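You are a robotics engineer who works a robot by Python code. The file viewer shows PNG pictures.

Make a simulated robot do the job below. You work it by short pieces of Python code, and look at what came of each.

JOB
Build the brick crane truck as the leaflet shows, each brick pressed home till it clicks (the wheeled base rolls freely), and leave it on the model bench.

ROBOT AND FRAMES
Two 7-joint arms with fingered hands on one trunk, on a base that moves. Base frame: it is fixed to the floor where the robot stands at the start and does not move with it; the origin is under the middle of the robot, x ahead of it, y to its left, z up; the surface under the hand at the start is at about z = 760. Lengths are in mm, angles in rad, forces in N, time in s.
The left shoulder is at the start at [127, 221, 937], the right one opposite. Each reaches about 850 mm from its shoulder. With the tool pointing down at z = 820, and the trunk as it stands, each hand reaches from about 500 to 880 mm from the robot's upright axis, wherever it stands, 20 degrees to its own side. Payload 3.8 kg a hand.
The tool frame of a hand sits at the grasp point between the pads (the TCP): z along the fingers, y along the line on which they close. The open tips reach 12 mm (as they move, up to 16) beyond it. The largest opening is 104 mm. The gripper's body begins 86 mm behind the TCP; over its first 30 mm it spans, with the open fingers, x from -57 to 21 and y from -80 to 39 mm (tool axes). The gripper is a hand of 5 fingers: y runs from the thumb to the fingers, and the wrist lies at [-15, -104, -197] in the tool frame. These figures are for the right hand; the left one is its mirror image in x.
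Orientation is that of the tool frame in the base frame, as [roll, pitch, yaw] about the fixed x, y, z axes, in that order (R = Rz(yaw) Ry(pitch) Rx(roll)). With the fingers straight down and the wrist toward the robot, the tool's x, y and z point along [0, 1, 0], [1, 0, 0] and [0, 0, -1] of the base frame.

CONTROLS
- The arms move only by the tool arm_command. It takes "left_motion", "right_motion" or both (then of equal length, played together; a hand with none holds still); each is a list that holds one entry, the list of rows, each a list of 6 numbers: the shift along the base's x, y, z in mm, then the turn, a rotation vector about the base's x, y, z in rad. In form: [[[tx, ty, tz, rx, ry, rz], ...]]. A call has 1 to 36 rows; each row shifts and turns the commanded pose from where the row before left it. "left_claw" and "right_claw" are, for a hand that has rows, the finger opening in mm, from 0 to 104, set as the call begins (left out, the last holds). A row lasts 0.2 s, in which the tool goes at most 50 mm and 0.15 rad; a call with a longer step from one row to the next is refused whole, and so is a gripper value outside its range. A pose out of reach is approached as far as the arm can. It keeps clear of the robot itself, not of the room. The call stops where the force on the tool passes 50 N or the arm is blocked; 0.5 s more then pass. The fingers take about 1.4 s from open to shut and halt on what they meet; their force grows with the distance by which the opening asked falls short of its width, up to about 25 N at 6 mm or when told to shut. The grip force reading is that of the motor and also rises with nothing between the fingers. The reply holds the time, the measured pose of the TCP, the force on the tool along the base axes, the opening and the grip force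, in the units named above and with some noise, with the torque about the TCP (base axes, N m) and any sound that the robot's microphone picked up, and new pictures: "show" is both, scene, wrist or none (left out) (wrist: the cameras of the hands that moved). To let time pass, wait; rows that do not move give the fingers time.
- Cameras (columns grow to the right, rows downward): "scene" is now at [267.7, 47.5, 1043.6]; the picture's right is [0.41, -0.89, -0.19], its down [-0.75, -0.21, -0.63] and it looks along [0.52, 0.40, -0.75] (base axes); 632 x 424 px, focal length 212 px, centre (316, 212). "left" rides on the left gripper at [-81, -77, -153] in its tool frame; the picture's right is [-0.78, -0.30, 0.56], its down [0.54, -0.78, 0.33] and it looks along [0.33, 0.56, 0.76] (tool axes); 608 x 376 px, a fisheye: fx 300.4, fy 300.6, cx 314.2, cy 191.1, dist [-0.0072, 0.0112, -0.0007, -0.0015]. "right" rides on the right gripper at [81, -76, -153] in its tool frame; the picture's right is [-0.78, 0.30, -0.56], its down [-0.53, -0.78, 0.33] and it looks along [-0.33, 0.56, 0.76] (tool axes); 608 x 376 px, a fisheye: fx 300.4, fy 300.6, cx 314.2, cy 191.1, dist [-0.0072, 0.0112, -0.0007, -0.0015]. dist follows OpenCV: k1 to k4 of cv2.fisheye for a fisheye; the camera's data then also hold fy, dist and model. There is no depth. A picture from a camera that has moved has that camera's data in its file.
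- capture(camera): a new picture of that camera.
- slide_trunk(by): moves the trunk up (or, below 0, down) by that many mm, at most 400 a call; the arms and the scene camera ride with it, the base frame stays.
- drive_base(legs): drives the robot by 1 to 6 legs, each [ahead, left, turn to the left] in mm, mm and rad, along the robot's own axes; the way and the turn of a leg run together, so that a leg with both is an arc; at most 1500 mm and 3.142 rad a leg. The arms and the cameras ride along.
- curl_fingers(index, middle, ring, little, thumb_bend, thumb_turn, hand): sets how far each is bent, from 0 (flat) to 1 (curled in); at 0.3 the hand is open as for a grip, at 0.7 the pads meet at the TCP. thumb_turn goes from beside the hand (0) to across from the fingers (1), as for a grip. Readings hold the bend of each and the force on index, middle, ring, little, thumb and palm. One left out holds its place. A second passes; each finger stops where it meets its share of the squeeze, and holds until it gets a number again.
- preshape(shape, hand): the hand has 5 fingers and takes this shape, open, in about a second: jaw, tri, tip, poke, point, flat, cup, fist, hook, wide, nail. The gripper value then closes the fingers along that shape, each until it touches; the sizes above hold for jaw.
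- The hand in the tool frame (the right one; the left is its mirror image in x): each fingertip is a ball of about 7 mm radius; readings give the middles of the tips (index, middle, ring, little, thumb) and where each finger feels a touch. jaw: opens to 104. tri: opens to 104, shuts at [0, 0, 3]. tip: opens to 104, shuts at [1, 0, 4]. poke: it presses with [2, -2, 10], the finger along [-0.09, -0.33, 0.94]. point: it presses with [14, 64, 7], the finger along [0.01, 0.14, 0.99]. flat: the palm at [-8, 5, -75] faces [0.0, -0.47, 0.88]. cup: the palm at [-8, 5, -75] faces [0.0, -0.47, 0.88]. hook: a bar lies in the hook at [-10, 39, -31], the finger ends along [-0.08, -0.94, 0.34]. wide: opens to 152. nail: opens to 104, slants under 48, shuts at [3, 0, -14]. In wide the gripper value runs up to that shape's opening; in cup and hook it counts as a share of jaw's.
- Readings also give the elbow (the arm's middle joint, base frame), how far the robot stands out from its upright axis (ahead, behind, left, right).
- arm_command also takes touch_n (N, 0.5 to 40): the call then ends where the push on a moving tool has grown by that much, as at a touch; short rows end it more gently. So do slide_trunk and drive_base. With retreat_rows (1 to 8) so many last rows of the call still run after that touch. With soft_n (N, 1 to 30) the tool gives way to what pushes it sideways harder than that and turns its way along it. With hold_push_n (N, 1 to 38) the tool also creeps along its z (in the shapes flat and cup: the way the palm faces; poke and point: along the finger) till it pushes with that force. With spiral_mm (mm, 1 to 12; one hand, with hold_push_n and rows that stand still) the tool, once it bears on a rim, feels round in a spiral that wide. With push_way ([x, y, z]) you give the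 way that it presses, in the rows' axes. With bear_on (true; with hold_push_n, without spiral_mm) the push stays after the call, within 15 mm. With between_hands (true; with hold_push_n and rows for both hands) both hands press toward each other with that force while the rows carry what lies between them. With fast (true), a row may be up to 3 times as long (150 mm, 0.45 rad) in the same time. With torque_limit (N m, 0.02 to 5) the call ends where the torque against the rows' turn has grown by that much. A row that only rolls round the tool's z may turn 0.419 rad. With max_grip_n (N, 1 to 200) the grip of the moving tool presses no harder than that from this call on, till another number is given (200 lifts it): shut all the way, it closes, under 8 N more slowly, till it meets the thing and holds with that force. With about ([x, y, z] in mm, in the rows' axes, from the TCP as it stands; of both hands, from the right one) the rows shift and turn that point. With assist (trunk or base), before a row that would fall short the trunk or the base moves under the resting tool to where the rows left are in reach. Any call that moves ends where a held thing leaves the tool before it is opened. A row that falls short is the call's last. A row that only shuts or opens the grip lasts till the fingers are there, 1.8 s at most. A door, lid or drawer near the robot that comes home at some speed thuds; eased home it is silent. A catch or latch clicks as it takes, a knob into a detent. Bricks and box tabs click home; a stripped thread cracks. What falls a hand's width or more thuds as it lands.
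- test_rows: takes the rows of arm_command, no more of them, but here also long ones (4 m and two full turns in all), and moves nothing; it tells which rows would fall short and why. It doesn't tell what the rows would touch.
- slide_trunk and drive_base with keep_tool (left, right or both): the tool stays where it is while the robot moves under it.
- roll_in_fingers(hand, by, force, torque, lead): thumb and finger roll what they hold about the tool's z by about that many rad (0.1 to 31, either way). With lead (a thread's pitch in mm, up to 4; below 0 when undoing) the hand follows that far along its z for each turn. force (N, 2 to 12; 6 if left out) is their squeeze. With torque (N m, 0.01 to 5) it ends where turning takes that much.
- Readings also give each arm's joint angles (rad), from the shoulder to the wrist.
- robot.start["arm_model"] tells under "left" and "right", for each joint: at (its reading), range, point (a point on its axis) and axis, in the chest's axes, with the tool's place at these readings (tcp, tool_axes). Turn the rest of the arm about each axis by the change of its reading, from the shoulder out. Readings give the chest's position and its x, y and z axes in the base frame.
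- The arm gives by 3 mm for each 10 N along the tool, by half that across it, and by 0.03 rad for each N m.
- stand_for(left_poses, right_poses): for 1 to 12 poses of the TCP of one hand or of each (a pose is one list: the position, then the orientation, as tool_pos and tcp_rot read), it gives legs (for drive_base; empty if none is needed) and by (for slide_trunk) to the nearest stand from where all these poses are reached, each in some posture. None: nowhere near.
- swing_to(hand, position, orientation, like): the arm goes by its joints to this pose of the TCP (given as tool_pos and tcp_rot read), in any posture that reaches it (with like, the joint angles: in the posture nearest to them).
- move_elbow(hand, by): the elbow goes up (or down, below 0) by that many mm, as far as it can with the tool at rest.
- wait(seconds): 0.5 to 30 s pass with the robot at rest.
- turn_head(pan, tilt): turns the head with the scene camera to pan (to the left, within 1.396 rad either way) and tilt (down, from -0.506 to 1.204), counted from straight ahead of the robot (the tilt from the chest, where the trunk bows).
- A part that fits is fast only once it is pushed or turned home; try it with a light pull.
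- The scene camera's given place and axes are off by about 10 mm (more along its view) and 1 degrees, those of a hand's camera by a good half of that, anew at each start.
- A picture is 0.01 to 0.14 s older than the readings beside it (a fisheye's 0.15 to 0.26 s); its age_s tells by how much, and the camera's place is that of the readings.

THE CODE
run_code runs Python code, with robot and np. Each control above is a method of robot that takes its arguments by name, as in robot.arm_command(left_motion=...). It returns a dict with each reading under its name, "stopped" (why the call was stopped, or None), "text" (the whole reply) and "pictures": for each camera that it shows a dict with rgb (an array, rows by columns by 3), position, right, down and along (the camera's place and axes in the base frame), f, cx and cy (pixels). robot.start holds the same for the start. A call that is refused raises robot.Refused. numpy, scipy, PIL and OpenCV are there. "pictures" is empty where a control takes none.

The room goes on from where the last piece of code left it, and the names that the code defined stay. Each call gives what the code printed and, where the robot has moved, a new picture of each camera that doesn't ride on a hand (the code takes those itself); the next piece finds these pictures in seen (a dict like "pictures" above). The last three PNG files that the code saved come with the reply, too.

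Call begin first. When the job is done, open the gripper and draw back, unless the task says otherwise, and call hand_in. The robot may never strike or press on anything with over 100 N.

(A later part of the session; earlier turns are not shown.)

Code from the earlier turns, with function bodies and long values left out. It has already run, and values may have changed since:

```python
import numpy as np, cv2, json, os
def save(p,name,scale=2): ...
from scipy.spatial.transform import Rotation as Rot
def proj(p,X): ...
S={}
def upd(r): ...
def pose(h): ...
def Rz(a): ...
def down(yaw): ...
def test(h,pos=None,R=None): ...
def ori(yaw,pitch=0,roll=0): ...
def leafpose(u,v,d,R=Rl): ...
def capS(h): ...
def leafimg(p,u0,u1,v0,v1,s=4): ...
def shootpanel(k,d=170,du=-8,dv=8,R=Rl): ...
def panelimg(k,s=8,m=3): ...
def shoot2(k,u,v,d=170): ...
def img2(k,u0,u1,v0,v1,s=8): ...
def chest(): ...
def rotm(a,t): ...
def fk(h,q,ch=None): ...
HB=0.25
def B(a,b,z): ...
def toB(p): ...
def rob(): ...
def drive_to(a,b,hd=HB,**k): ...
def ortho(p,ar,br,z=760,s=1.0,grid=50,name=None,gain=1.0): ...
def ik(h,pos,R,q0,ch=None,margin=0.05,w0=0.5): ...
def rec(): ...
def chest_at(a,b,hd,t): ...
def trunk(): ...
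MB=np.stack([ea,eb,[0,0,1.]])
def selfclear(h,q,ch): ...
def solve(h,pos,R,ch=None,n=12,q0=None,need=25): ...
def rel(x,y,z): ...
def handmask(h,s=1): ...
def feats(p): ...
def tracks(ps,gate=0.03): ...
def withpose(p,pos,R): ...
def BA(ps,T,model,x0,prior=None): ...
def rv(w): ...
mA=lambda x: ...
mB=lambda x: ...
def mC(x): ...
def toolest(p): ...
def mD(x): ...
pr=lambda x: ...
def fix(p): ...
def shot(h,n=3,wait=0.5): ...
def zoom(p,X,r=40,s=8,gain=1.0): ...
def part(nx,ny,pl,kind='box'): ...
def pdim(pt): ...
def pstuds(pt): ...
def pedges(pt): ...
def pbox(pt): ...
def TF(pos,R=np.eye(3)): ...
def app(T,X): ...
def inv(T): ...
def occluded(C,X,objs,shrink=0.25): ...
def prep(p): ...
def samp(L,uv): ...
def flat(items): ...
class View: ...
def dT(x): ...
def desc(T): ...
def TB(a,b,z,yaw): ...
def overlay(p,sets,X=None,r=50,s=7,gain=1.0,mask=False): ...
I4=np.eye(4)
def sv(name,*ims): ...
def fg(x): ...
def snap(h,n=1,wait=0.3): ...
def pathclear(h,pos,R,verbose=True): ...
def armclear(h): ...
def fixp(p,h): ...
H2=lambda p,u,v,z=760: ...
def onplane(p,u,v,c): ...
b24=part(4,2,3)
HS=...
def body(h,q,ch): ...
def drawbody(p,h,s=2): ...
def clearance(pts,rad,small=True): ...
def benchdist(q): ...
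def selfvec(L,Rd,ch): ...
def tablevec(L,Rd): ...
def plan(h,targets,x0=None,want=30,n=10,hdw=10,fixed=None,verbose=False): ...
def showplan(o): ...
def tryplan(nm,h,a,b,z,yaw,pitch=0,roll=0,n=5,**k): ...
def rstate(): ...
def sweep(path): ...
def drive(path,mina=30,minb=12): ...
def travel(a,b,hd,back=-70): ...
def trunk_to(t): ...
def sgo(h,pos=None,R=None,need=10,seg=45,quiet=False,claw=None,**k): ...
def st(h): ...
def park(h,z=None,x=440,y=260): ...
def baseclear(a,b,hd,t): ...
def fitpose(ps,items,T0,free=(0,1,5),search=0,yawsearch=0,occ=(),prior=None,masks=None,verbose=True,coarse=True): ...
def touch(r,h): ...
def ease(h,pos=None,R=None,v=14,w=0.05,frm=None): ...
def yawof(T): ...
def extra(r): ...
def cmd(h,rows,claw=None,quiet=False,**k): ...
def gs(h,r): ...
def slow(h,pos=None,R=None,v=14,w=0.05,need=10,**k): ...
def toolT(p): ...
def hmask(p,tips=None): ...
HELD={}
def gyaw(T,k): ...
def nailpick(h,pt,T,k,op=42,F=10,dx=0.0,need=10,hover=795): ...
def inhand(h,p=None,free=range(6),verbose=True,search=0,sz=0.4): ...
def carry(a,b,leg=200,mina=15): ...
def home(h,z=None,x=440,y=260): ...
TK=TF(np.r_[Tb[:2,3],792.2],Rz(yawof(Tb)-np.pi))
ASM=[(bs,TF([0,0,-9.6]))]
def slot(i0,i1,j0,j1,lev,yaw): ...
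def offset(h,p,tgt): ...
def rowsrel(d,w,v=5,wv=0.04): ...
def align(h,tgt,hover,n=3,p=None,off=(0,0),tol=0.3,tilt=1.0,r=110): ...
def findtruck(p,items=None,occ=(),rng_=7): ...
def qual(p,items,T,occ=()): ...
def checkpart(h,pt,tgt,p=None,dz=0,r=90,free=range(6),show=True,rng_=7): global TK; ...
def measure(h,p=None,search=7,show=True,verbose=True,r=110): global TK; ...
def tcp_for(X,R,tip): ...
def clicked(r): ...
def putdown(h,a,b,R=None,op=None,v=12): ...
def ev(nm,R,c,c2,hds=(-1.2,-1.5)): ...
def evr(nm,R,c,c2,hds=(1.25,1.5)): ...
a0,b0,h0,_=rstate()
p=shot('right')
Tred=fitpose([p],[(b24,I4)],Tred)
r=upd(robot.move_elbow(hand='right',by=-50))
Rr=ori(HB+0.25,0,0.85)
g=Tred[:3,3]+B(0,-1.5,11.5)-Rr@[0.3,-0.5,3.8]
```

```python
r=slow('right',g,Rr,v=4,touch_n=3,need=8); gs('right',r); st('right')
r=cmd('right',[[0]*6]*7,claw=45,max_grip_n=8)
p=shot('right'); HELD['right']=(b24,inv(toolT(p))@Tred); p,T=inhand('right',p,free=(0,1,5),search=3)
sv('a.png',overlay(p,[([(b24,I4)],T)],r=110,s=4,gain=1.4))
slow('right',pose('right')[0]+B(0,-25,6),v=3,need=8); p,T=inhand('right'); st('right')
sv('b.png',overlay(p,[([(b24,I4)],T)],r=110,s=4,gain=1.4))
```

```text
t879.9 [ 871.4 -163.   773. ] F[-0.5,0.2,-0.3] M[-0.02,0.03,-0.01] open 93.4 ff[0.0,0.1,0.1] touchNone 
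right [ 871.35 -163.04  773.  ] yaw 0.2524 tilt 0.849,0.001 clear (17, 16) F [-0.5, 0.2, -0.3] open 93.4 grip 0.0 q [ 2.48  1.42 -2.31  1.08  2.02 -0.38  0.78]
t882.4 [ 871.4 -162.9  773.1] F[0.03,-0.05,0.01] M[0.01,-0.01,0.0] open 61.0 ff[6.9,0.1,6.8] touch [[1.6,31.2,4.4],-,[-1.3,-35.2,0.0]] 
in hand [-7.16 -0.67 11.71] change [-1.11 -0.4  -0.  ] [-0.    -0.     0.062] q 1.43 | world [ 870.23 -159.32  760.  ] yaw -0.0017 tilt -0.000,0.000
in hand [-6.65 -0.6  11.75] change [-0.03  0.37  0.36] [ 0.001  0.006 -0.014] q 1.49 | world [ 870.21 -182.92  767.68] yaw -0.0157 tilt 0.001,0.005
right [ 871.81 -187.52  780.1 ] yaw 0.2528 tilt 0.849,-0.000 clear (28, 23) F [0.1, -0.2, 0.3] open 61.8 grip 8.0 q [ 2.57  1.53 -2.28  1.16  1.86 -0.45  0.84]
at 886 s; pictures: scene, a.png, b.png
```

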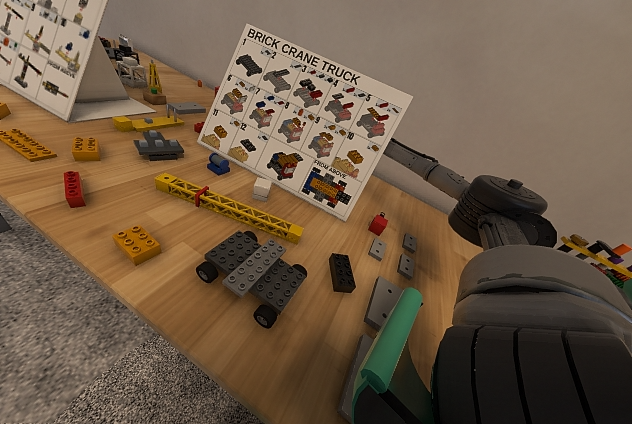

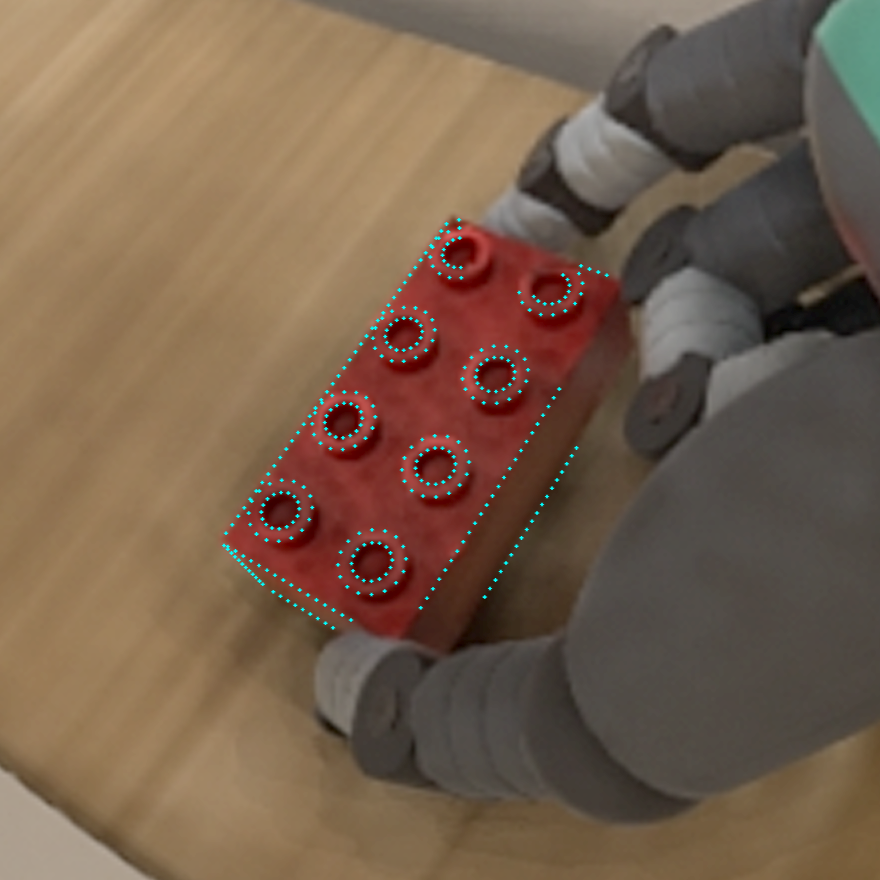

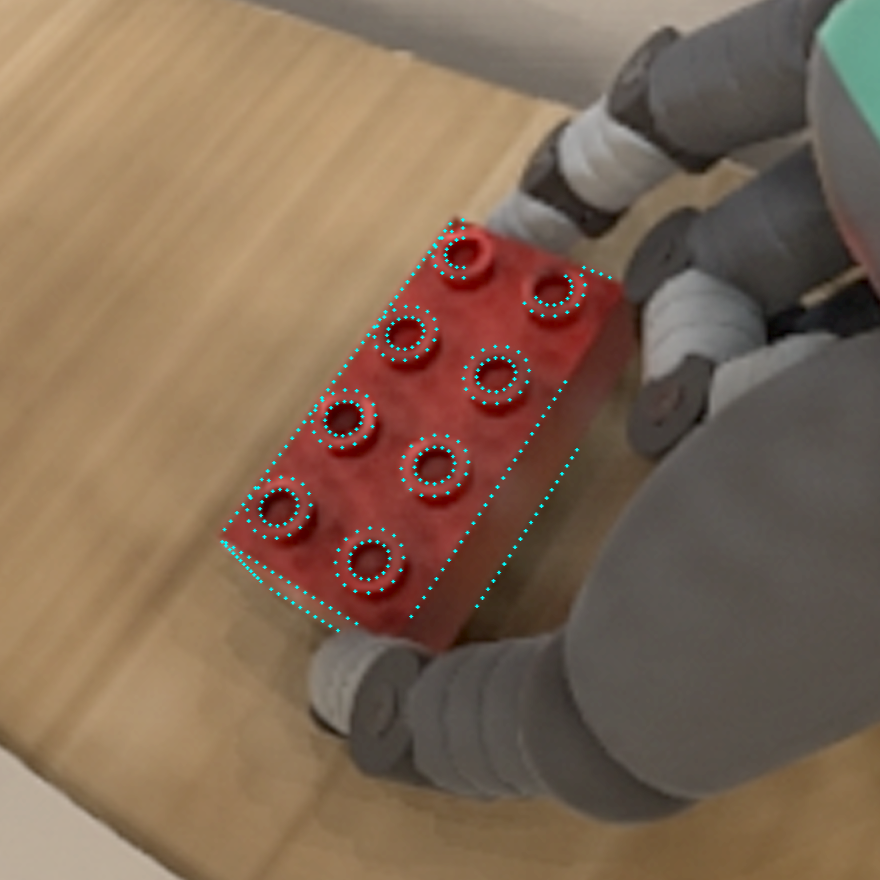

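```python
slow('right',B(868,-400,785),v=12); st('right')
slow('right',B(840,-480,785),v=12)
Tred=putdown('right',815,-525,R=Rz(0.55)@pose('right')[1],op=84)
sgo('right',B(800,-560,860),down(yawof(Tred)))
upd(robot.preshape(shape='tri',hand='right'))
def pick(h,pt,T,k,w,zc=12.5,F=14,op=None,need=10,hover=45,lift=12,dx=0):
    # upright grip; k: quarter turns from the part's long axis; w: width between the fingers
    op=op or min(w+16,104)
    slow(h,np.r_[T[:2,3],760+hover],down(gyaw(T,k)),v=18,w=0.07,claw=op,need=need)
    p=shot(h); fr=(0,1) if pt['kind']=='round' else (0,1,5)
    T=fitpose([p],[(pt,I4)],T,free=fr,search=3); R=down(gyaw(T,k))
    g=T[:3,3]+[0,0,zc]-R@[dx,0,3.8]; d=g-p['tool'][0]; wv=Rot.from_matrix(R@p['tool'][1].T).as_rotvec()
    cmd(h,rowsrel(d*[1,1,0]+[0,0,-8],wv,v=6),quiet=True)
    r=cmd(h,rowsrel(np.array([0,0,d[2]+8]),np.zeros(3),v=5),touch_n=3,quiet=True)
    if r['stopped']: gs(h,r); raise RuntimeError('touch on the way down')
    r=cmd(h,[[0]*6]*7,claw=max(0,w-20),max_grip_n=F)
    p=shot(h); T=fitpose([p],[(pt,I4)],T,free=fr,search=2,verbose=False); HELD[h]=(pt,inv(toolT(p))@T)
    r=cmd(h,rowsrel(np.array([0,0,lift]),np.zeros(3),v=3),quiet=True)
    p,Th=inhand(h,free=range(6) if pt['kind']!='round' else (0,1,2)); sv('a.png',overlay(p,[([(pt,I4)],Th)],r=90,s=4,gain=1.3)); return Th
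pick('right',b24,Tred,0,64); st('right')
```

```text
right [ 866.03 -400.51  785.7 ] yaw 0.2490 tilt 0.850,-0.001 clear (16, 5) F [0.1, -0.1, -0.2] open 60.3 grip 7.8 q [ 2.49  2.13 -1.81  1.45  1.77 -0.8   0.52]
Traceback (most recent call last):
  File "code102", line 3, in <module>
    slow('right',B(840,-480,785),v=12)
    ~~~~^^^^^^^^^^^^^^^^^^^^^^^^^^^^^^
  File "code62", line 18, in slow
    if c[0]<need: raise RuntimeError(f'predicted clearance {c}')
                  ^^^^^^^^^^^^^^^^^^^^^^^^^^^^^^^^^^^^^^^^^^^^^^
RuntimeError: predicted clearance (-46, 5, np.float64(0.0))
at 894 s; pictures: scene
```

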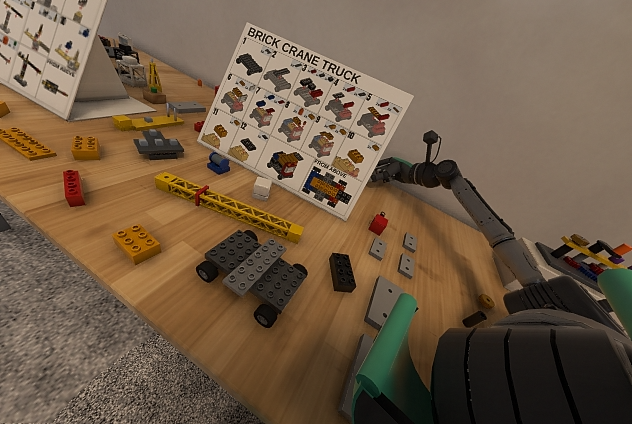

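```python
print(toB(S['right_elbow']))
r=upd(robot.slide_trunk(by=80,keep_tool='right')); print(r['stopped'],extra(r),toB(S['right_elbow'])); st('right'); inhand('right')
print(pathclear('right',B(815,-525,785),Rz(0.55)@pose('right')[1]))
```

```text
[ 525.983 -750.873  866.2  ]
None [] [ 528.871 -755.326  933.4  ]
right [ 865.85 -399.22  783.9 ] yaw 0.2504 tilt 0.849,0.001 clear (29, 28) F [-1.7, 0.3, -0.5] open 60.3 grip 8.2 q [ 2.62  2.1  -2.22  1.3   1.81 -0.62  0.37]
in hand [-6.74 -0.56 11.77] change [ 0.05 -0.03 -0.08] [-0.002 -0.001  0.01 ] q 1.49 | world [ 864.35 -395.3   772.01] yaw -0.0093 tilt 0.001,0.005
(32, 27, np.float64(0.0))
at 896 s; pictures: scene
```

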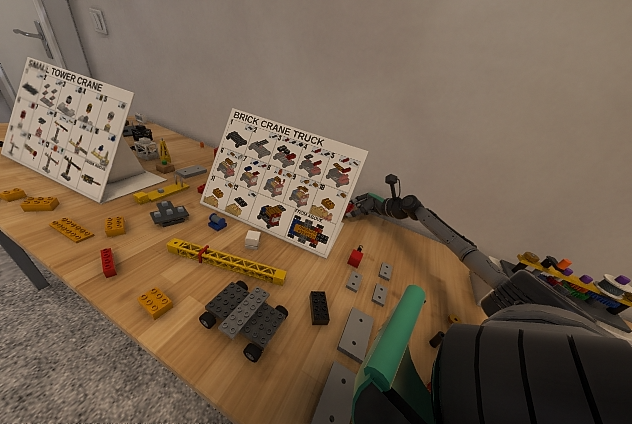

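```python
slow('right',B(840,-480,785),Rz(0.3)@pose('right')[1],v=12); st('right')
Tred=putdown('right',815,-525,R=Rz(0.25)@pose('right')[1],op=84); st('right')
sgo('right',B(800,-560,860),down(yawof(Tred)))
upd(robot.preshape(shape='tri',hand='right'))
def pick(h,pt,T,k,w,zc=12.5,F=14,op=None,need=10,hover=45,lift=12,dx=0):
    # upright grip; k: quarter turns from the part's long axis; w: width between the fingers
    op=op or min(w+16,104)
    slow(h,np.r_[T[:2,3],760+hover],down(gyaw(T,k)),v=18,w=0.07,claw=op,need=need)
    p=shot(h); fr=(0,1) if pt['kind']=='round' else (0,1,5)
    T=fitpose([p],[(pt,I4)],T,free=fr,search=3); R=down(gyaw(T,k))
    g=T[:3,3]+[0,0,zc]-R@[dx,0,3.8]; d=g-p['tool'][0]; wv=Rot.from_matrix(R@p['tool'][1].T).as_rotvec()
    cmd(h,rowsrel(d*[1,1,0]+[0,0,-8],wv,v=6),quiet=True)
    r=cmd(h,rowsrel(np.array([0,0,d[2]+8]),np.zeros(3),v=5),touch_n=3,quiet=True)
    if r['stopped']: gs(h,r); raise RuntimeError('touch on the way down')
    r=cmd(h,[[0]*6]*7,claw=max(0,w-20),max_grip_n=F)
    p=shot(h); T=fitpose([p],[(pt,I4)],T,free=fr,search=2,verbose=False); HELD[h]=(pt,inv(toolT(p))@T)
    r=cmd(h,rowsrel(np.array([0,0,lift]),np.zeros(3),v=3),quiet=True)
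    p,Th=inhand(h,free=range(6) if pt['kind']!='round' else (0,1,2)); sv('a.png',overlay(p,[([(pt,I4)],Th)],r=90,s=4,gain=1.3)); return Th
pick('right',b24,Tred,0,64); st('right')
```

```text
right [ 839.32 -480.08  785.9 ] yaw 0.5485 tilt 0.849,-0.005 clear (33, 27) F [-0.1, 0.3, -0.1] open 61.9 grip 7.9 q [ 2.66  2.16 -2.08  1.1   2.04 -1.05 -0.15]
fit [ 814.55 -524.74  760.  ] yaw 0.5598 tilt 0.000,0.000 q [1.68] n [330]
right [ 817.96 -527.77  814.1 ] yaw 0.8020 tilt 0.845,-0.004 clear (32, 18) F [0.9, 0.0, -0.3] open 83.1 grip 0.1 q [ 2.61  2.07 -2.    0.88  2.15 -1.4  -0.4 ]
right [ 800.23 -560.4   859.  ] yaw 0.5602 tilt 0.001,0.005 clear (96, 27) F [0.3, 0.4, 0.4] open 83.1 grip 0.1 q [ 2.03  2.32 -1.57  1.82  1.32 -1.1   0.27]
fit [ 814.75 -524.23  760.  ] yaw 0.5619 tilt 0.000,0.000 q [1.4] n [456]
t921.9 [ 816.3 -524.3  775.8] F[-0.18,0.03,0.13] M[-0.02,-0.03,0.03] open 57.3 ff[6.8,6.8,13.7] touch [[8.3,30.3,3.9],[-9.3,30.1,3.7],[0.2,-32.7,2.8]] 
in hand [-0.92 -0.81 15.84] change [ 0.47 -0.8   0.06] [-0.022 -0.016  0.028] q 1.35 | world [ 815.29 -525.9   772.79] yaw 0.5869 tilt -0.022,-0.016
right [ 815.33 -524.73  788.6 ] yaw 0.5632 tilt -0.001,-0.006 clear (51, 29) F [-0.9, 0.3, -1.3] open 56.6 grip 13.9 q [ 2.05  2.22 -1.79  1.74  1.22 -0.92  0.36]
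at 925 s; pictures: scene, a.png
```

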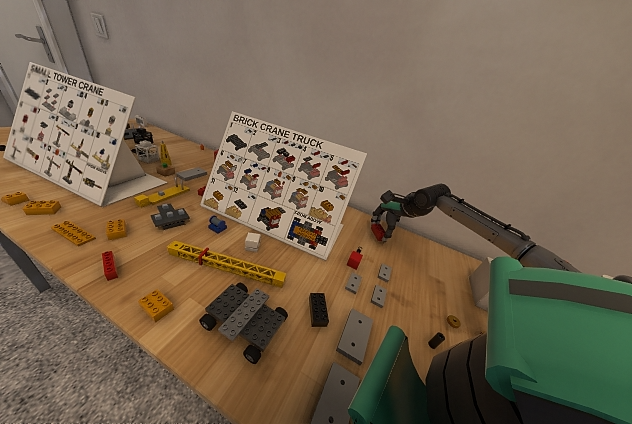

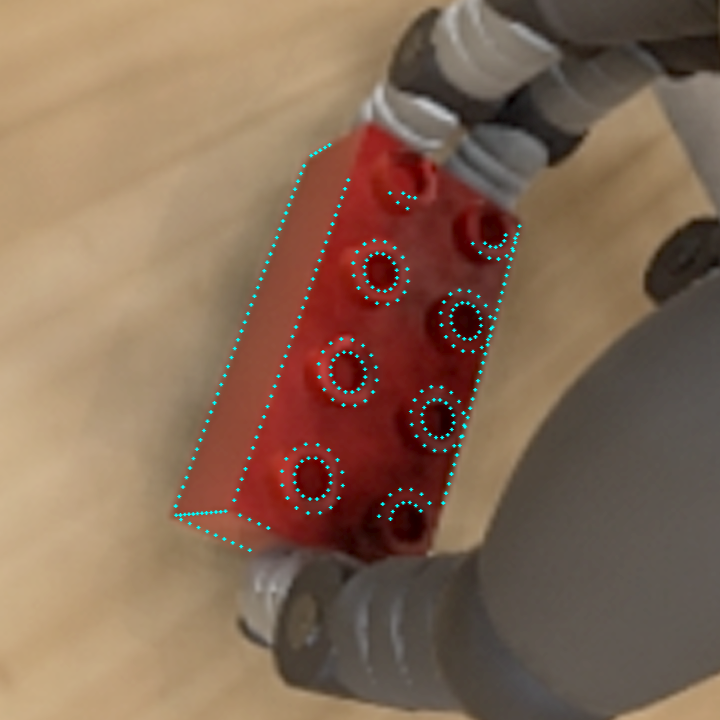

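```python
def arc_to(a,b,hd,keep,n=3):
    s0=np.array(rstate()[:3]); s1=np.array([a,b,hd]); 
    if min(baseclear(*(s0+(s1-s0)*t)[:2],HB+(s0+(s1-s0)*t)[2],trunk()).min() for t in np.linspace(0,1,10))<20: raise RuntimeError('base')
    for t in np.linspace(0,1,n+1)[1:]:
        w=s0+(s1-s0)*t; p,h1=rob(); th=HB+w[2]-h1; dl=(Rz(-h1)@(B(w[0],w[1],0)-p))[:2]
        V=np.eye(2) if abs(th)<1e-3 else np.array([[np.sin(th),np.cos(th)-1],[1-np.cos(th),np.sin(th)]])/th
        u=np.linalg.solve(V,dl); r=upd(robot.drive_base(legs=[[float(u[0]),float(u[1]),float(th)]],keep_tool=keep))
        print(np.round(rstate(),2),toB(pose(keep)[0]).round(),r['stopped'] or '',extra(r),armclear('left'),armclear('right'))
        if r['stopped']: raise RuntimeError(r['stopped'])
slow('right',B(805,-560,835),v=10)
a0,b0,h0,_=rstate(); carry(a0-380,b0); inhand('right')
print(toB(pose('left')[0]))
arc_to(-190,-330,0,'right'); inhand('right'); st('right'); upd(robot.turn_head(pan=-0.1,tilt=0.6));
```

```text
stand [-327.94 -644.09    1.31  130.  ]
in hand [ 0.17 -1.16 15.82] change [-0.32  1.09  0.05] [ 0.033  0.008 -0.016] q 1.45 | world [ 422.   -563.64  818.38] yaw 0.5697 tilt 0.012,-0.008
[-468.11  -156.658 1002.6  ]
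[-280.31 -542.      0.87  130.  ] [ 422. -565.  834.]  [] (671, 31) (111, 32)
[-236.84 -434.      0.44  130.  ] [ 422. -568.  833.]  [] (439, 33) (111, 32)
[-190.25 -328.75    0.01  128.  ] [ 424. -565.  834.]  [] (326, 32) (111, 32)
in hand [-0.63 -1.44 15.79] change [-0.29 -0.8   0.04] [-0.026 -0.     0.007] q 1.43 | world [ 423.48 -566.07  817.72] yaw 0.5673 tilt -0.015,-0.004
right [ 424.56 -565.21  833.3 ] yaw 0.5532 tilt -0.001,-0.002 clear (110, 32) F [0.1, -0.3, 0.1] open 56.2 grip 13.9 q [ 1.91  1.1  -1.66  1.72  1.54 -0.89  0.08]
at 946 s; pictures: scene
```

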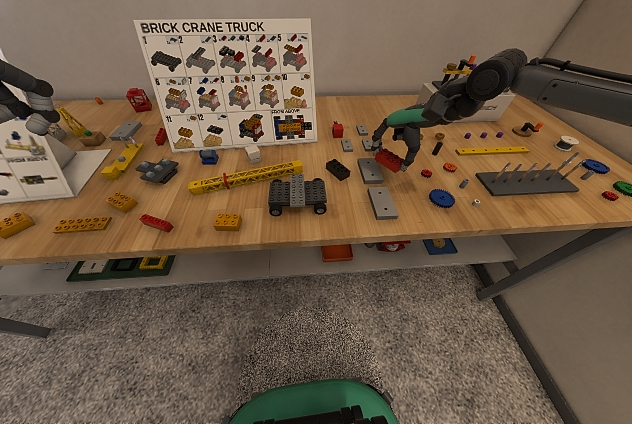

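```python
tgt=slot(6,7,0,3,0,np.pi/2)
slow('right',B(385,-440,840),down(HB-0.04),v=12)
p=measure('right',r=130)
upd(robot.preshape(shape='poke',hand='left')); tipL=np.array(S['left_fingertips'][0]); print(tipL)
RL=ori(HB-np.pi/2-0.04,0.6)
def holdpos(x,lev,dz): return app(TK,[x,0,lev*6.4+dz])
sgo('left',B(350,-120,960),ori(HB-1.1,0.3),quiet=True)
sgo('left',holdpos(-32,0,35)-RL@tipL,RL)
pl=shot('left'); save(pl,'b.png',1.5)
T=findtruck(pl); print(desc(T),qual(pl,ASM,T))
```

```text
in hand [-0.25 -1.52 15.76] change [-0.07  0.39  0.04] [ 0.005 -0.001 -0.007] q 1.41 | world [ 382.16 -440.73  823.06] yaw -0.0292 tilt -0.007,-0.005
truck [ 376.51 -344.51  791.95] yaw -1.6126 tilt 0.000,0.000 q 1.64
[-2.2  4.2  4.5]
left [ 382.05 -304.49  828.1 ] yaw -1.6208 tilt 0.004,-0.597 clear (176, 22) F [-0.3, -0.2, 0.6] open 0.2 grip 0.1 q [ 1.03  0.39 -0.5   1.36  1.8  -1.38 -1.16]
[ 376.81 -343.31  792.79] yaw -1.6153 tilt 0.000,0.000 1.3
at 956 s; pictures: scene, a.png, b.png
```

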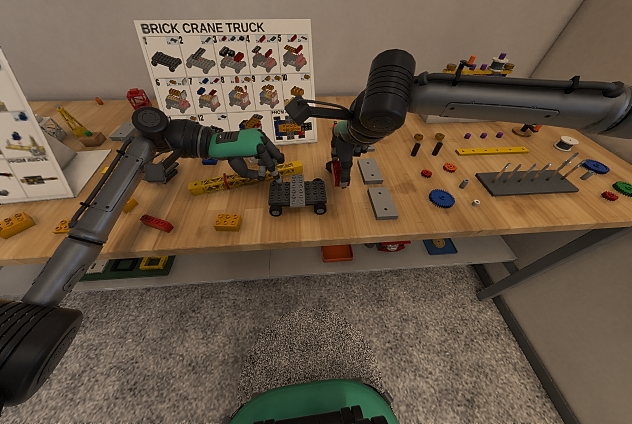

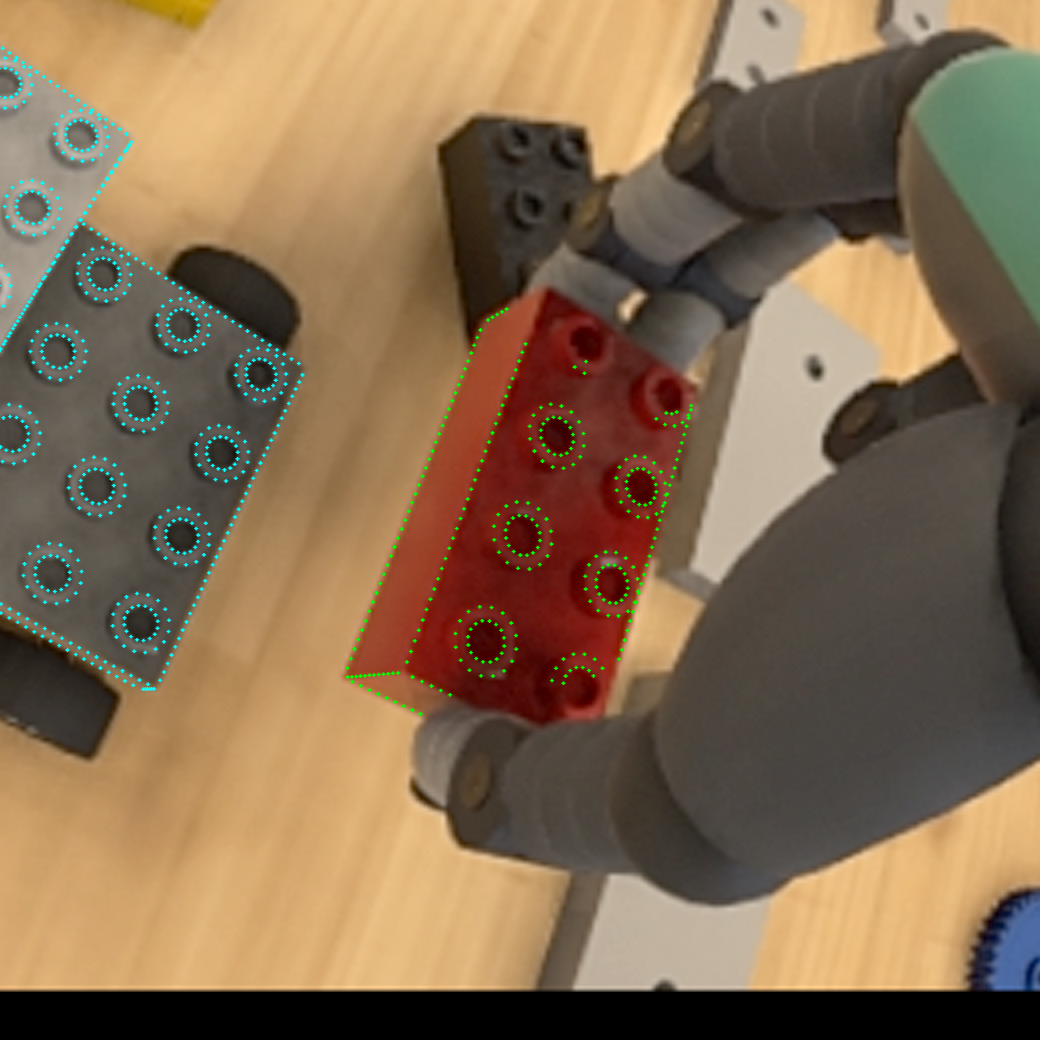

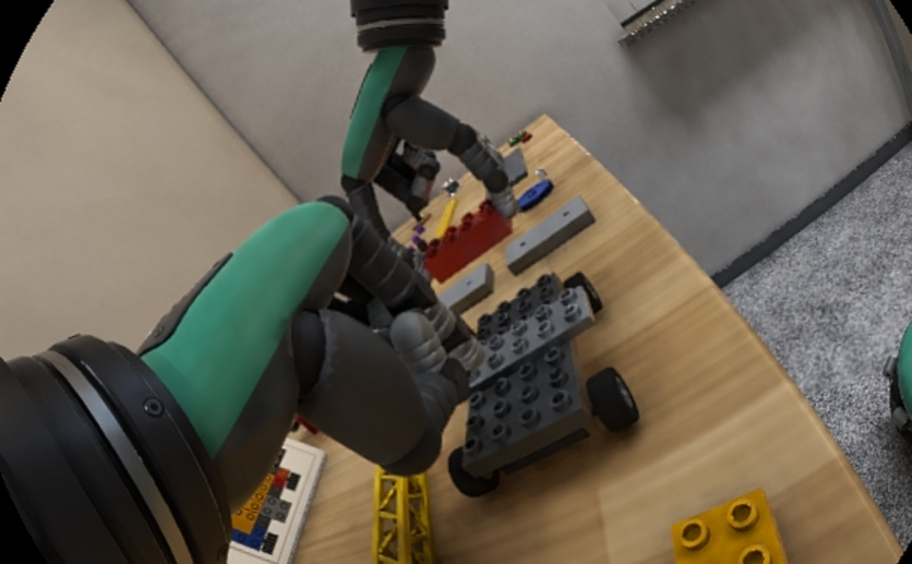

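```python
_shot0=shot
def shot(h,n=3,wait=0.5):
    p=_shot0(h,n,wait); o='left' if h=='right' else 'right'; tp,tR=pose(o)
    if np.linalg.norm(tp-p['tool'][0])<260:
        m=hmask(p); sg=1 if o=='right' else -1; tips=np.array(S[o+'_fingertips'])
        sp=[(np.array(c,float)*[sg,1,1],r*0.85) for c,r in HS[:-2]]+[(t,9) for t in tips]+[(tips[0]+(np.array([4*sg,38,-42])-tips[0])*f,11) for f in(0.25,0.5,0.75)]
        lim=np.linalg.norm(TK[:3,3]+[0,0,20]-p['position'])-(0 if h=='right' else 1000)
        for c,r in sp:
            X=tp+tR@c; D=np.linalg.norm(X-p['position'])
            if D<lim+10 and (X-p['position'])@p['along']>0:
                uv=proj(p,X); cv2.circle(m,(int(uv[0]),int(uv[1])),int(300*r/D),0,-1)
        p['_m']=m
    return p
def holddown(x,lev,F=5,y=0):
    tipL=np.array(S['left_fingertips'][0]); R=pose('left')[1]
    slow('left',app(TK,[x,y,lev*6.4+14])-R@tipL,R,v=6)
    cmd('left',[[0,0,-1,0,0,0]]*12,touch_n=1.5,quiet=True)
    return cmd('left',[[0]*6]*6,hold_push_n=F,push_way=[0,0,-1],bear_on=True)
holddown(-32,0)
p,d,w=align('right',tgt,9,n=4); print(S['left_wrist_force'],S['left_finger forces'])
pl=shot('left'); Th=toolT(p)@HELD['right'][1]
Tt=findtruck(pl,occ=[(b24,Th)]); T2=fitpose([pl],[(b24,I4)],Th@TF([0,0,0]),free=(0,1,2)); print('left view: part vs seat',(inv(Tt@tgt)@T2)[:3,3],' right view',(inv(TK@tgt)@Th)[:3,3])
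sv('b.png',overlay(pl,[(ASM,Tt),([(b24,I4)],T2)],X=T2[:3,3],r=70,s=6,gain=1.3))
```

```text
['left_still pressing with: 5']
t960.9 [ 380.  -310.2  801.4] F[-0.56,-0.39,3.5] M[-0.05,-0.02,-0.02] open 0.2 ff[4.1,0.1,0.0] touch [[3.4,5.0,10.4],-,-] 
  err [ -6.95  48.18 -22.73] [ 0.002  0.01  -0.006] truck [ 376.96 -344.2   792.45] yaw -1.6125 ti inhand [-0.11 -1.51 15.73]
['left_still pressing with: 5']
  err [-0.27  2.55 -0.17] [-0.015  0.004 -0.013] truck [ 377.19 -341.78  792.14] yaw -1.6137 ti inhand [-0.12 -1.5  15.69]
['left_still pressing with: 5']
  err [-0.89 -2.98 -0.34] [-0.012  0.021 -0.007] truck [ 377.56 -345.98  792.79] yaw -1.6141 ti inhand [ 0.22 -1.04 15.68]
['left_still pressing with: 5']
  err [ 1.44  1.7  -1.01] [ 0.012 -0.024  0.008] truck [ 377.2  -342.68  792.47] yaw -1.6142 ti inhand [ 0.04 -1.53 15.65]
['left_still pressing with: 5']
  err [0.39 6.74 1.04] [ 0.002 -0.     0.028] truck [ 377.18 -336.35  792.56] yaw -1.6082 ti inhand [ 0.81 -1.63 15.62]
[1.5, 0.5, 3.5] [4.8, 0.0, 0.0, 0.0, 0.0, 0.0]
fit [ 374.97 -392.4   799.44] yaw -0.0651 tilt -0.002,0.000 q [0.81] n [400]
left view: part vs seat [ 1.001 -9.048  7.407]  right view [-0.137 -6.746  7.963]
at 971 s; pictures: scene, a.png, b.png
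```

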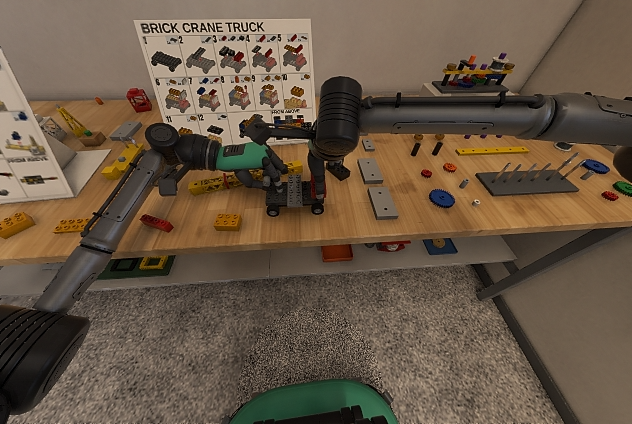

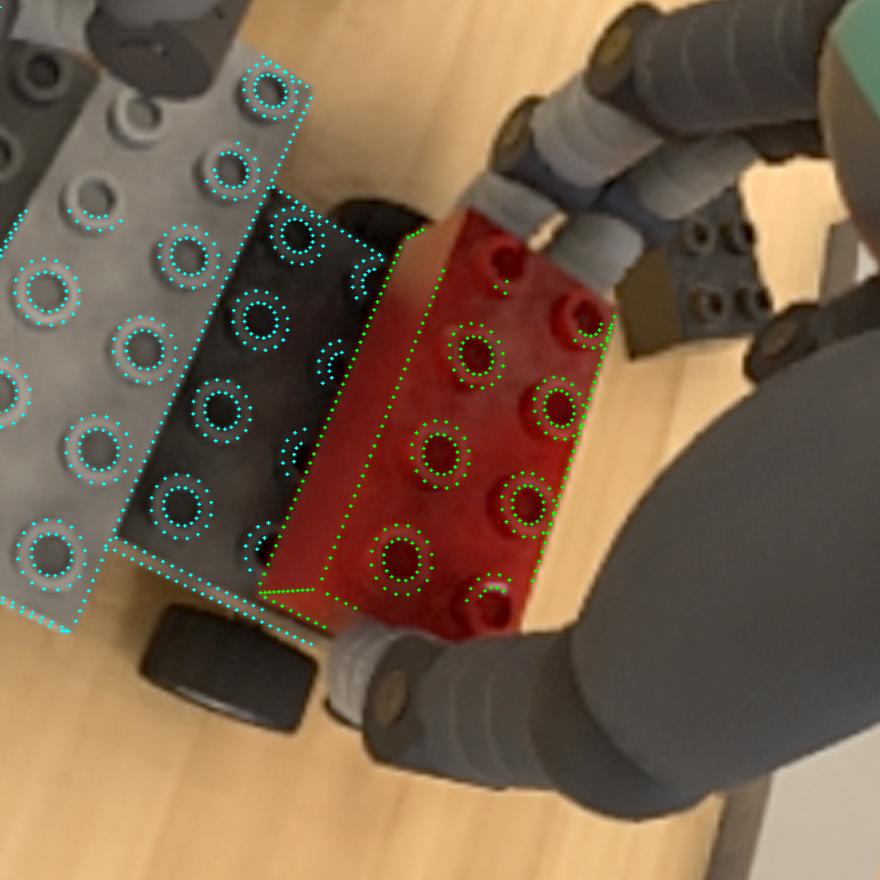

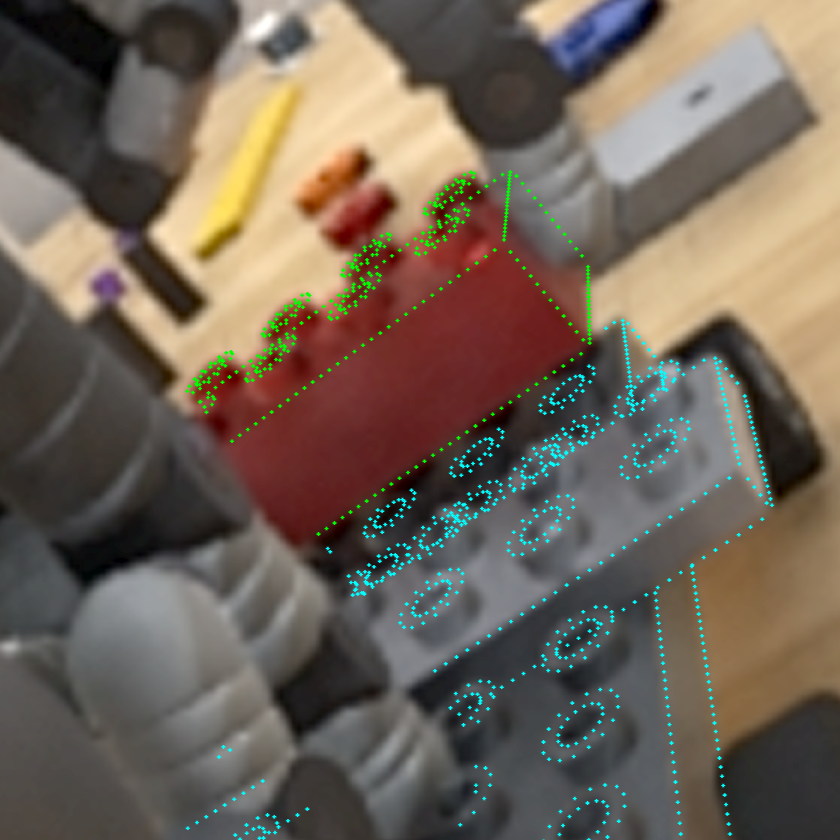

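```python
cmd('left',[[0,0,2,0,0,0]]*7); st('left')
p=measure('right',search=14)
p,d,w=align('right',tgt,9,n=4,p=p)
```

```text
t972.6 [ 381.1 -309.2  813.6] F[-0.2,0.6,-0.2] M[-0.04,-0.01,-0.01] open 0.2 ff[0.0,0.0,0.0] touchNone 
left [ 381.05 -309.19  813.6 ] yaw -1.6152 tilt 0.006,-0.596 clear (182, 22) F [-0.2, 0.6, -0.2] open 0.2 grip 0.0 q [ 1.    0.38 -0.5   1.36  1.78 -1.36 -1.18]
in hand [ 0.25 -1.77 15.56] change [-0.14 -0.56  0.06] [-0.013  0.005  0.007] q 1.27 | world [ 375.02 -391.63  800.47] yaw -0.0578 tilt -0.015,0.005
truck [ 376.   -338.7   792.68] yaw -1.5912 tilt 0.000,0.000 q 1.42
  err [0.   4.94 1.21] [ 0.015 -0.006  0.037] truck [ 376.   -338.7   792.68] yaw -1.5912 ti inhand [ 0.25 -1.77 15.56]
  err [-0.48  0.3  -0.21] [-0.004 -0.005  0.007] truck [ 375.45 -339.22  791.69] yaw -1.5911 ti inhand [ 0.31 -1.87 15.51]
  err [0.24 0.08 0.37] [-0.014  0.011 -0.022] truck [ 375.33 -338.11  791.62] yaw -1.5904 ti inhand [-0.02 -1.73 15.49]
  err [ 0.13 -0.68 -0.91] [ 0.011 -0.008  0.003] truck [ 374.99 -338.41  792.53] yaw -1.5895 ti inhand [-0.03 -1.77 15.46]
  err [-0.83  0.13  0.19] [-0.008  0.002  0.003] truck [ 376.02 -338.91  792.3 ] yaw -1.5902 ti inhand [ 0.24 -1.73 15.44]
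at 978 s; pictures: scene, a.png
```

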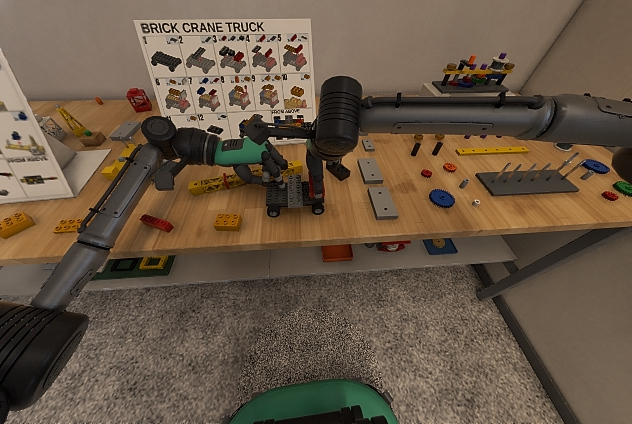

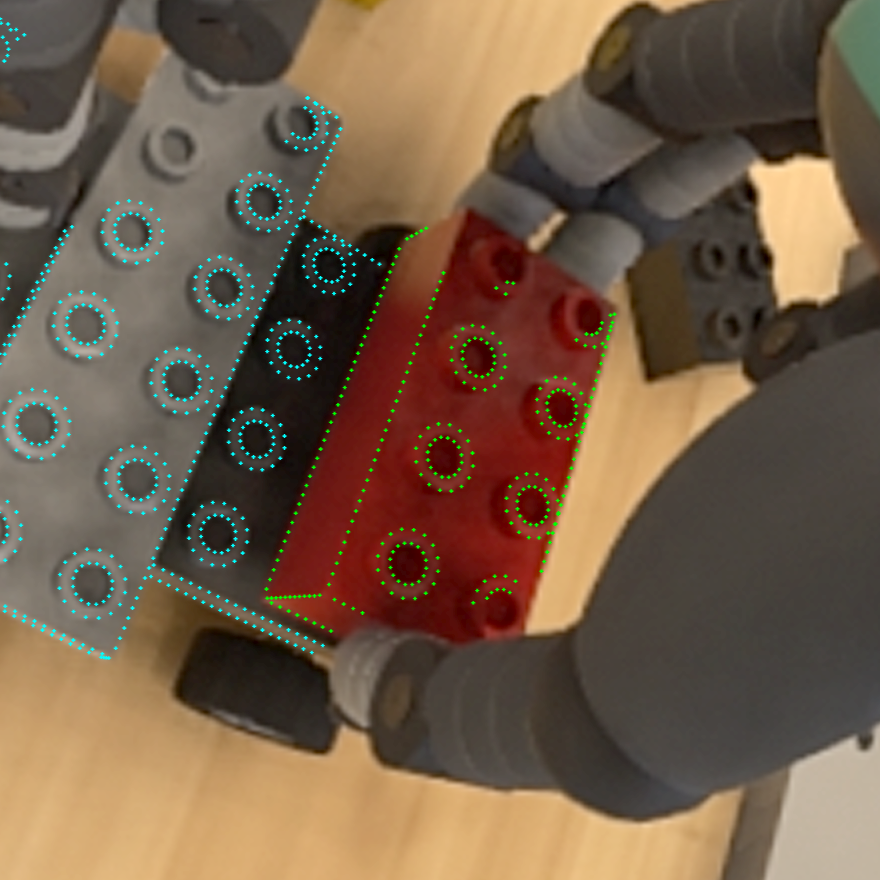

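```python
HZ={'right':15.8}
def inhand(h,p=None,free=range(6),verbose=True,search=0,sz=0.4):
    p=p or shot(h); pt,Tt=HELD[h]; Ti=inv(toolT(p)); z0=HZ.setdefault(h,Tt[2,3])
    if pt['kind']=='round' and len(list(free))==6: free=(0,1,2,3,4)
    pr=(lambda T:12*np.log1p(((Ti@T)[2,3]-z0)**2/sz**2)) if sz else None
    T=fitpose([p],[(pt,I4)],toolT(p)@Tt,free=free,verbose=False,search=search,prior=pr); Tn=Ti@T
    d=inv(Tt)@Tn
    if verbose: print('in hand',Tn[:3,3].round(2),'change',d[:3,3].round(2),Rot.from_matrix(d[:3,:3]).as_rotvec().round(3),'q',qual(p,[(pt,I4)],T),'| world',desc(T))
    HELD[h]=(pt,Tn); return p,T
class HD(dict):
    def pop(s,h,*a): HZ.pop(h,None); return dict.pop(s,h,*a)
HELD=HD(HELD)
cmd('left',[[0,0,-2,0,0,0]]*2,quiet=True)
p,d,w=align('right',tgt,7,n=1)
r=cmd('right',[[d[0],d[1],-0.5,0,0,w[2]]]+[[0,0,-0.6,0,0,0]]*10,touch_n=2)
p,d,w=align('right',tgt,0,n=0)
r=cmd('right',[[0]*6]*5,hold_push_n=6)
p,d,w=align('right',tgt,0,n=0)
```

```text
err [-0.58  0.19 -1.49] [-0.007  0.006  0.001] truck [ 375.48 -338.78  792.42] yaw -1.5899 ti inhand [ 0.04 -1.5  15.76]
  err [ 0.19 -0.01  0.11] [-0.001  0.004  0.026] truck [ 376.25 -338.55  792.29] yaw -1.5897 ti inhand [ 0.74 -1.56 15.77]
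t983.4 [ 377.6 -388.5  810.2] F[0.3,0.5,1.5] M[0.03,0.03,-0.02] open 57.4 ff[7.2,6.6,13.7] touch [[8.6,30.3,3.8],[-8.6,29.6,4.4],[-0.1,-34.3,2.4]] TOUCHSTOP
  err [-0.71  0.66 -2.41] [ 0.01   0.004 -0.005] truck [ 375.54 -339.15  792.24] yaw -1.5906 ti inhand [ 0.17 -1.42 15.74]
t985.2 [ 376.3 -387.6  810.7] F[0.76,0.34,4.27] M[0.02,-0.08,-0.09] open 57.7 ff[7.1,6.9,14.0] touch [[9.1,31.1,4.1],[-8.5,28.8,3.9],[-0.2,-34.5,3.5]] 
  err [-0.95  0.72 -2.  ] [ 0.002  0.013 -0.008] truck [ 374.67 -338.62  792.89] yaw -1.5839 ti inhand [-0.07 -1.22 15.72]
at 986 s; pictures: scene, a.png
```

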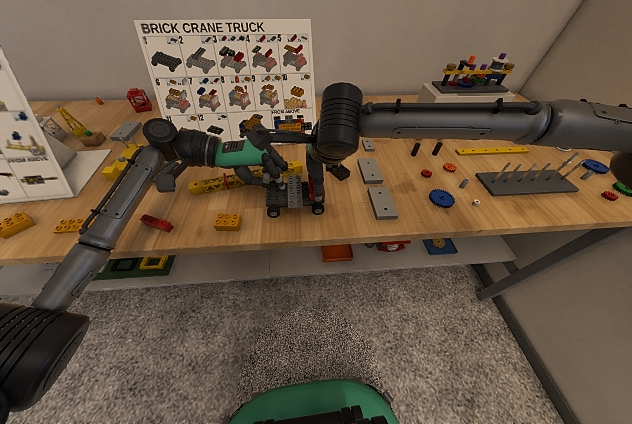

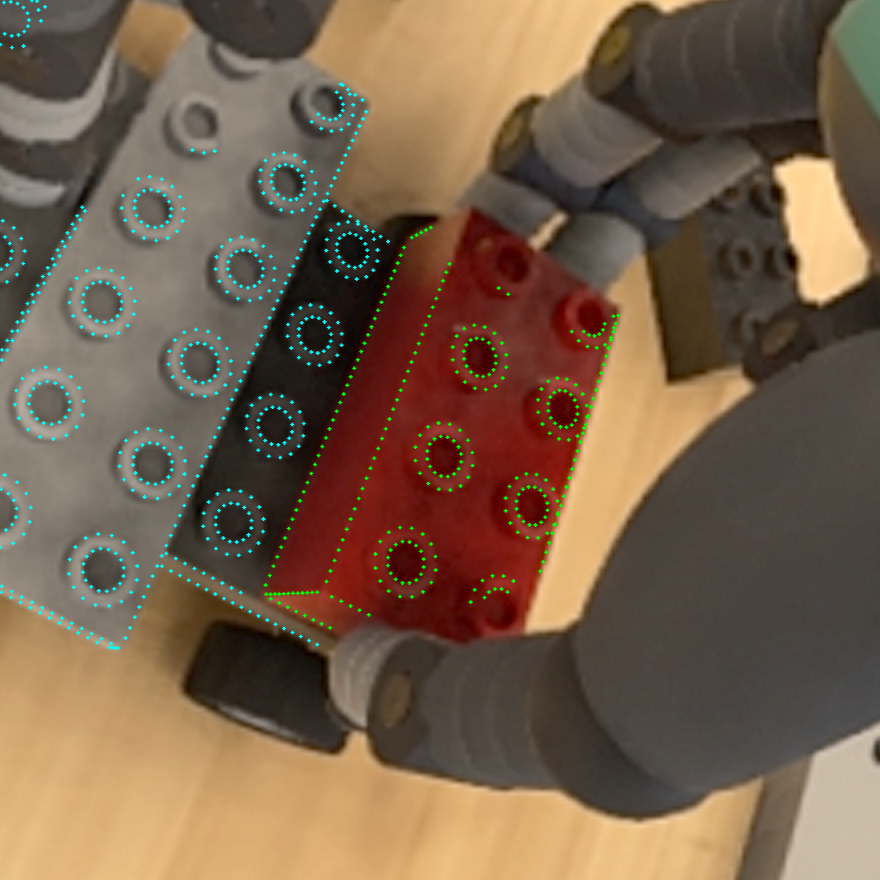

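```python
def seatinfo(h,tgt,p=None):
    p=p or measure(h,verbose=False); d,w,Th=offset(h,p,tgt); s=Th[:3,3]+[0,0,15]-p['position']; s/=np.linalg.norm(s)
    t=(d[:2]@s[:2])/(s[:2]@s[:2]); e=d-t*s
    print(f'  seat: height {-e[2]:.2f} cross {np.linalg.norm(e[:2]):.2f} along sight {t:.2f} rot',(MB@w).round(3),'truck',desc(TK)[:38]); return -e[2],np.linalg.norm(e[:2]),t
r=cmd('right',[[0]*6]*4,claw=30,max_grip_n=24,hold_push_n=6)
for F in(14,21,27):
    r=cmd('right',[[0]*6]*6,hold_push_n=F); seatinfo('right',tgt)
    if clicked(r): break
```

```text
t986.7 [ 375.9 -387.2  810.3] F[0.42,0.2,5.54] M[0.03,-0.07,-0.03] open 52.8 ff[12.6,12.3,24.5] touch [[8.2,30.2,4.2],[-8.7,30.3,4.0],[-1.6,-33.9,2.7]] 
t988.2 [ 377.2 -386.2  809.2] F[-0.24,-0.21,11.69] M[-0.04,0.03,0.02] open 52.5 ff[12.6,11.6,25.1] touch [[8.4,28.7,2.7],[-10.2,30.0,3.9],[-1.9,-33.9,3.7]] 
  seat: height 3.19 cross 0.16 along sight -3.42 rot [-0.002  0.014 -0.009] truck [ 374.7  -337.82  792.69] yaw -1.5676 
['heard: click']
t990.1 [ 376.6 -386.3  805.1] F[-0.36,0.11,17.1] M[0.01,0.06,-0.02] open 52.6 ff[12.1,12.7,24.9] touch [[9.0,30.4,3.9],[-7.7,30.6,4.6],[0.3,-33.9,3.0]] 
  seat: height 0.79 cross 0.46 along sight -4.79 rot [ 0.01   0.033 -0.016] truck [ 374.12 -337.64  792.22] yaw -1.5676
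at 991 s; pictures: scene, a.png
```

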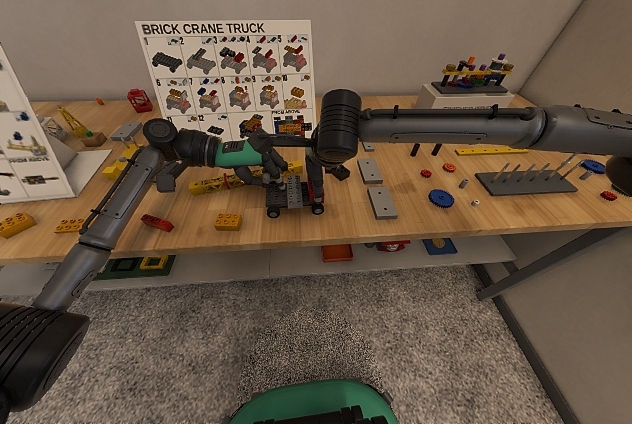

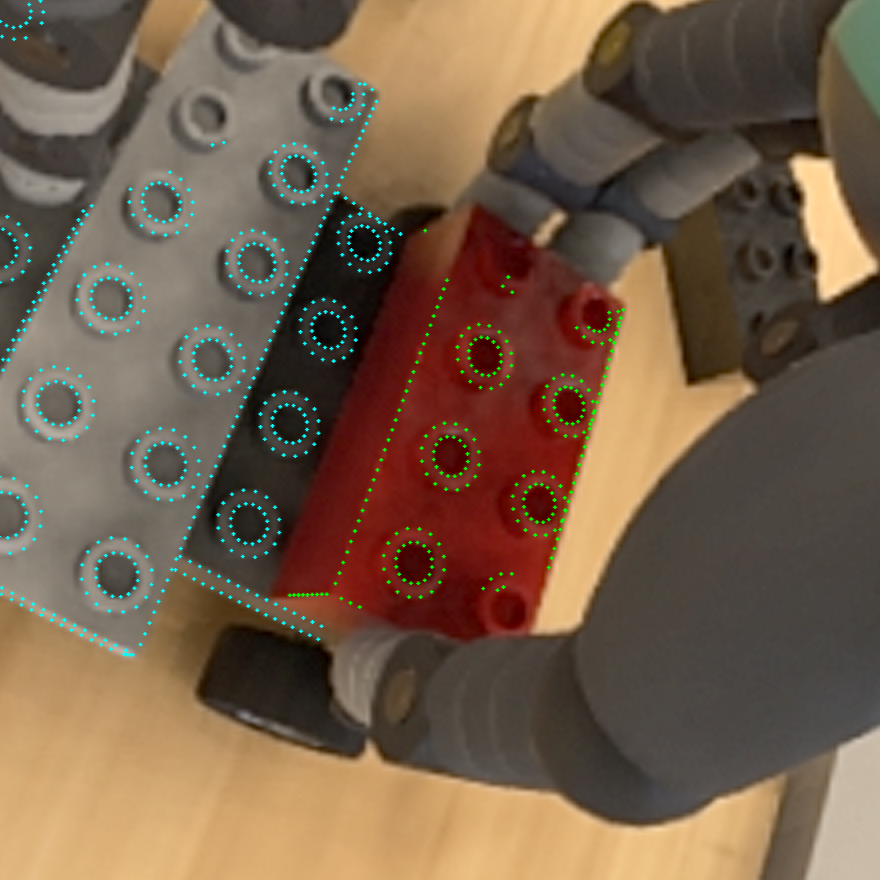

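```python
def release(h,op,lift=30):
    cmd(h,[[0]*6]*5,hold_push_n=2,push_way=[0,0,-1],quiet=True)
    cmd(h,[[0]*6]*6,claw=op,max_grip_n=10,quiet=True); HELD.pop(h)
    cmd(h,[[0,0,1.5,0,0,0]]*2+rowsrel(np.array([0,0,lift-3.]),np.zeros(3),v=6),quiet=True)
release('right',78)
slow('left',pose('left')[0]+B(0,120,70),v=15); sgo('left',rel(400,330,1080),down(HB-0.2),quiet=True)
slow('right',pose('right')[0]+B(20,-15,0),v=10)
p,T=checkpart('right',b24,tgt); ASM.append((b24,tgt))
```

```text
height only -0.14 q 1.67 | free [ 0.65 -0.02 -0.69] [ 0.008 -0.021  0.011] q 1.69 | truck [ 374.51 -338.6   792.55] yaw -1.5687  q 1.64
at 1005 s; pictures: scene, a.png
```

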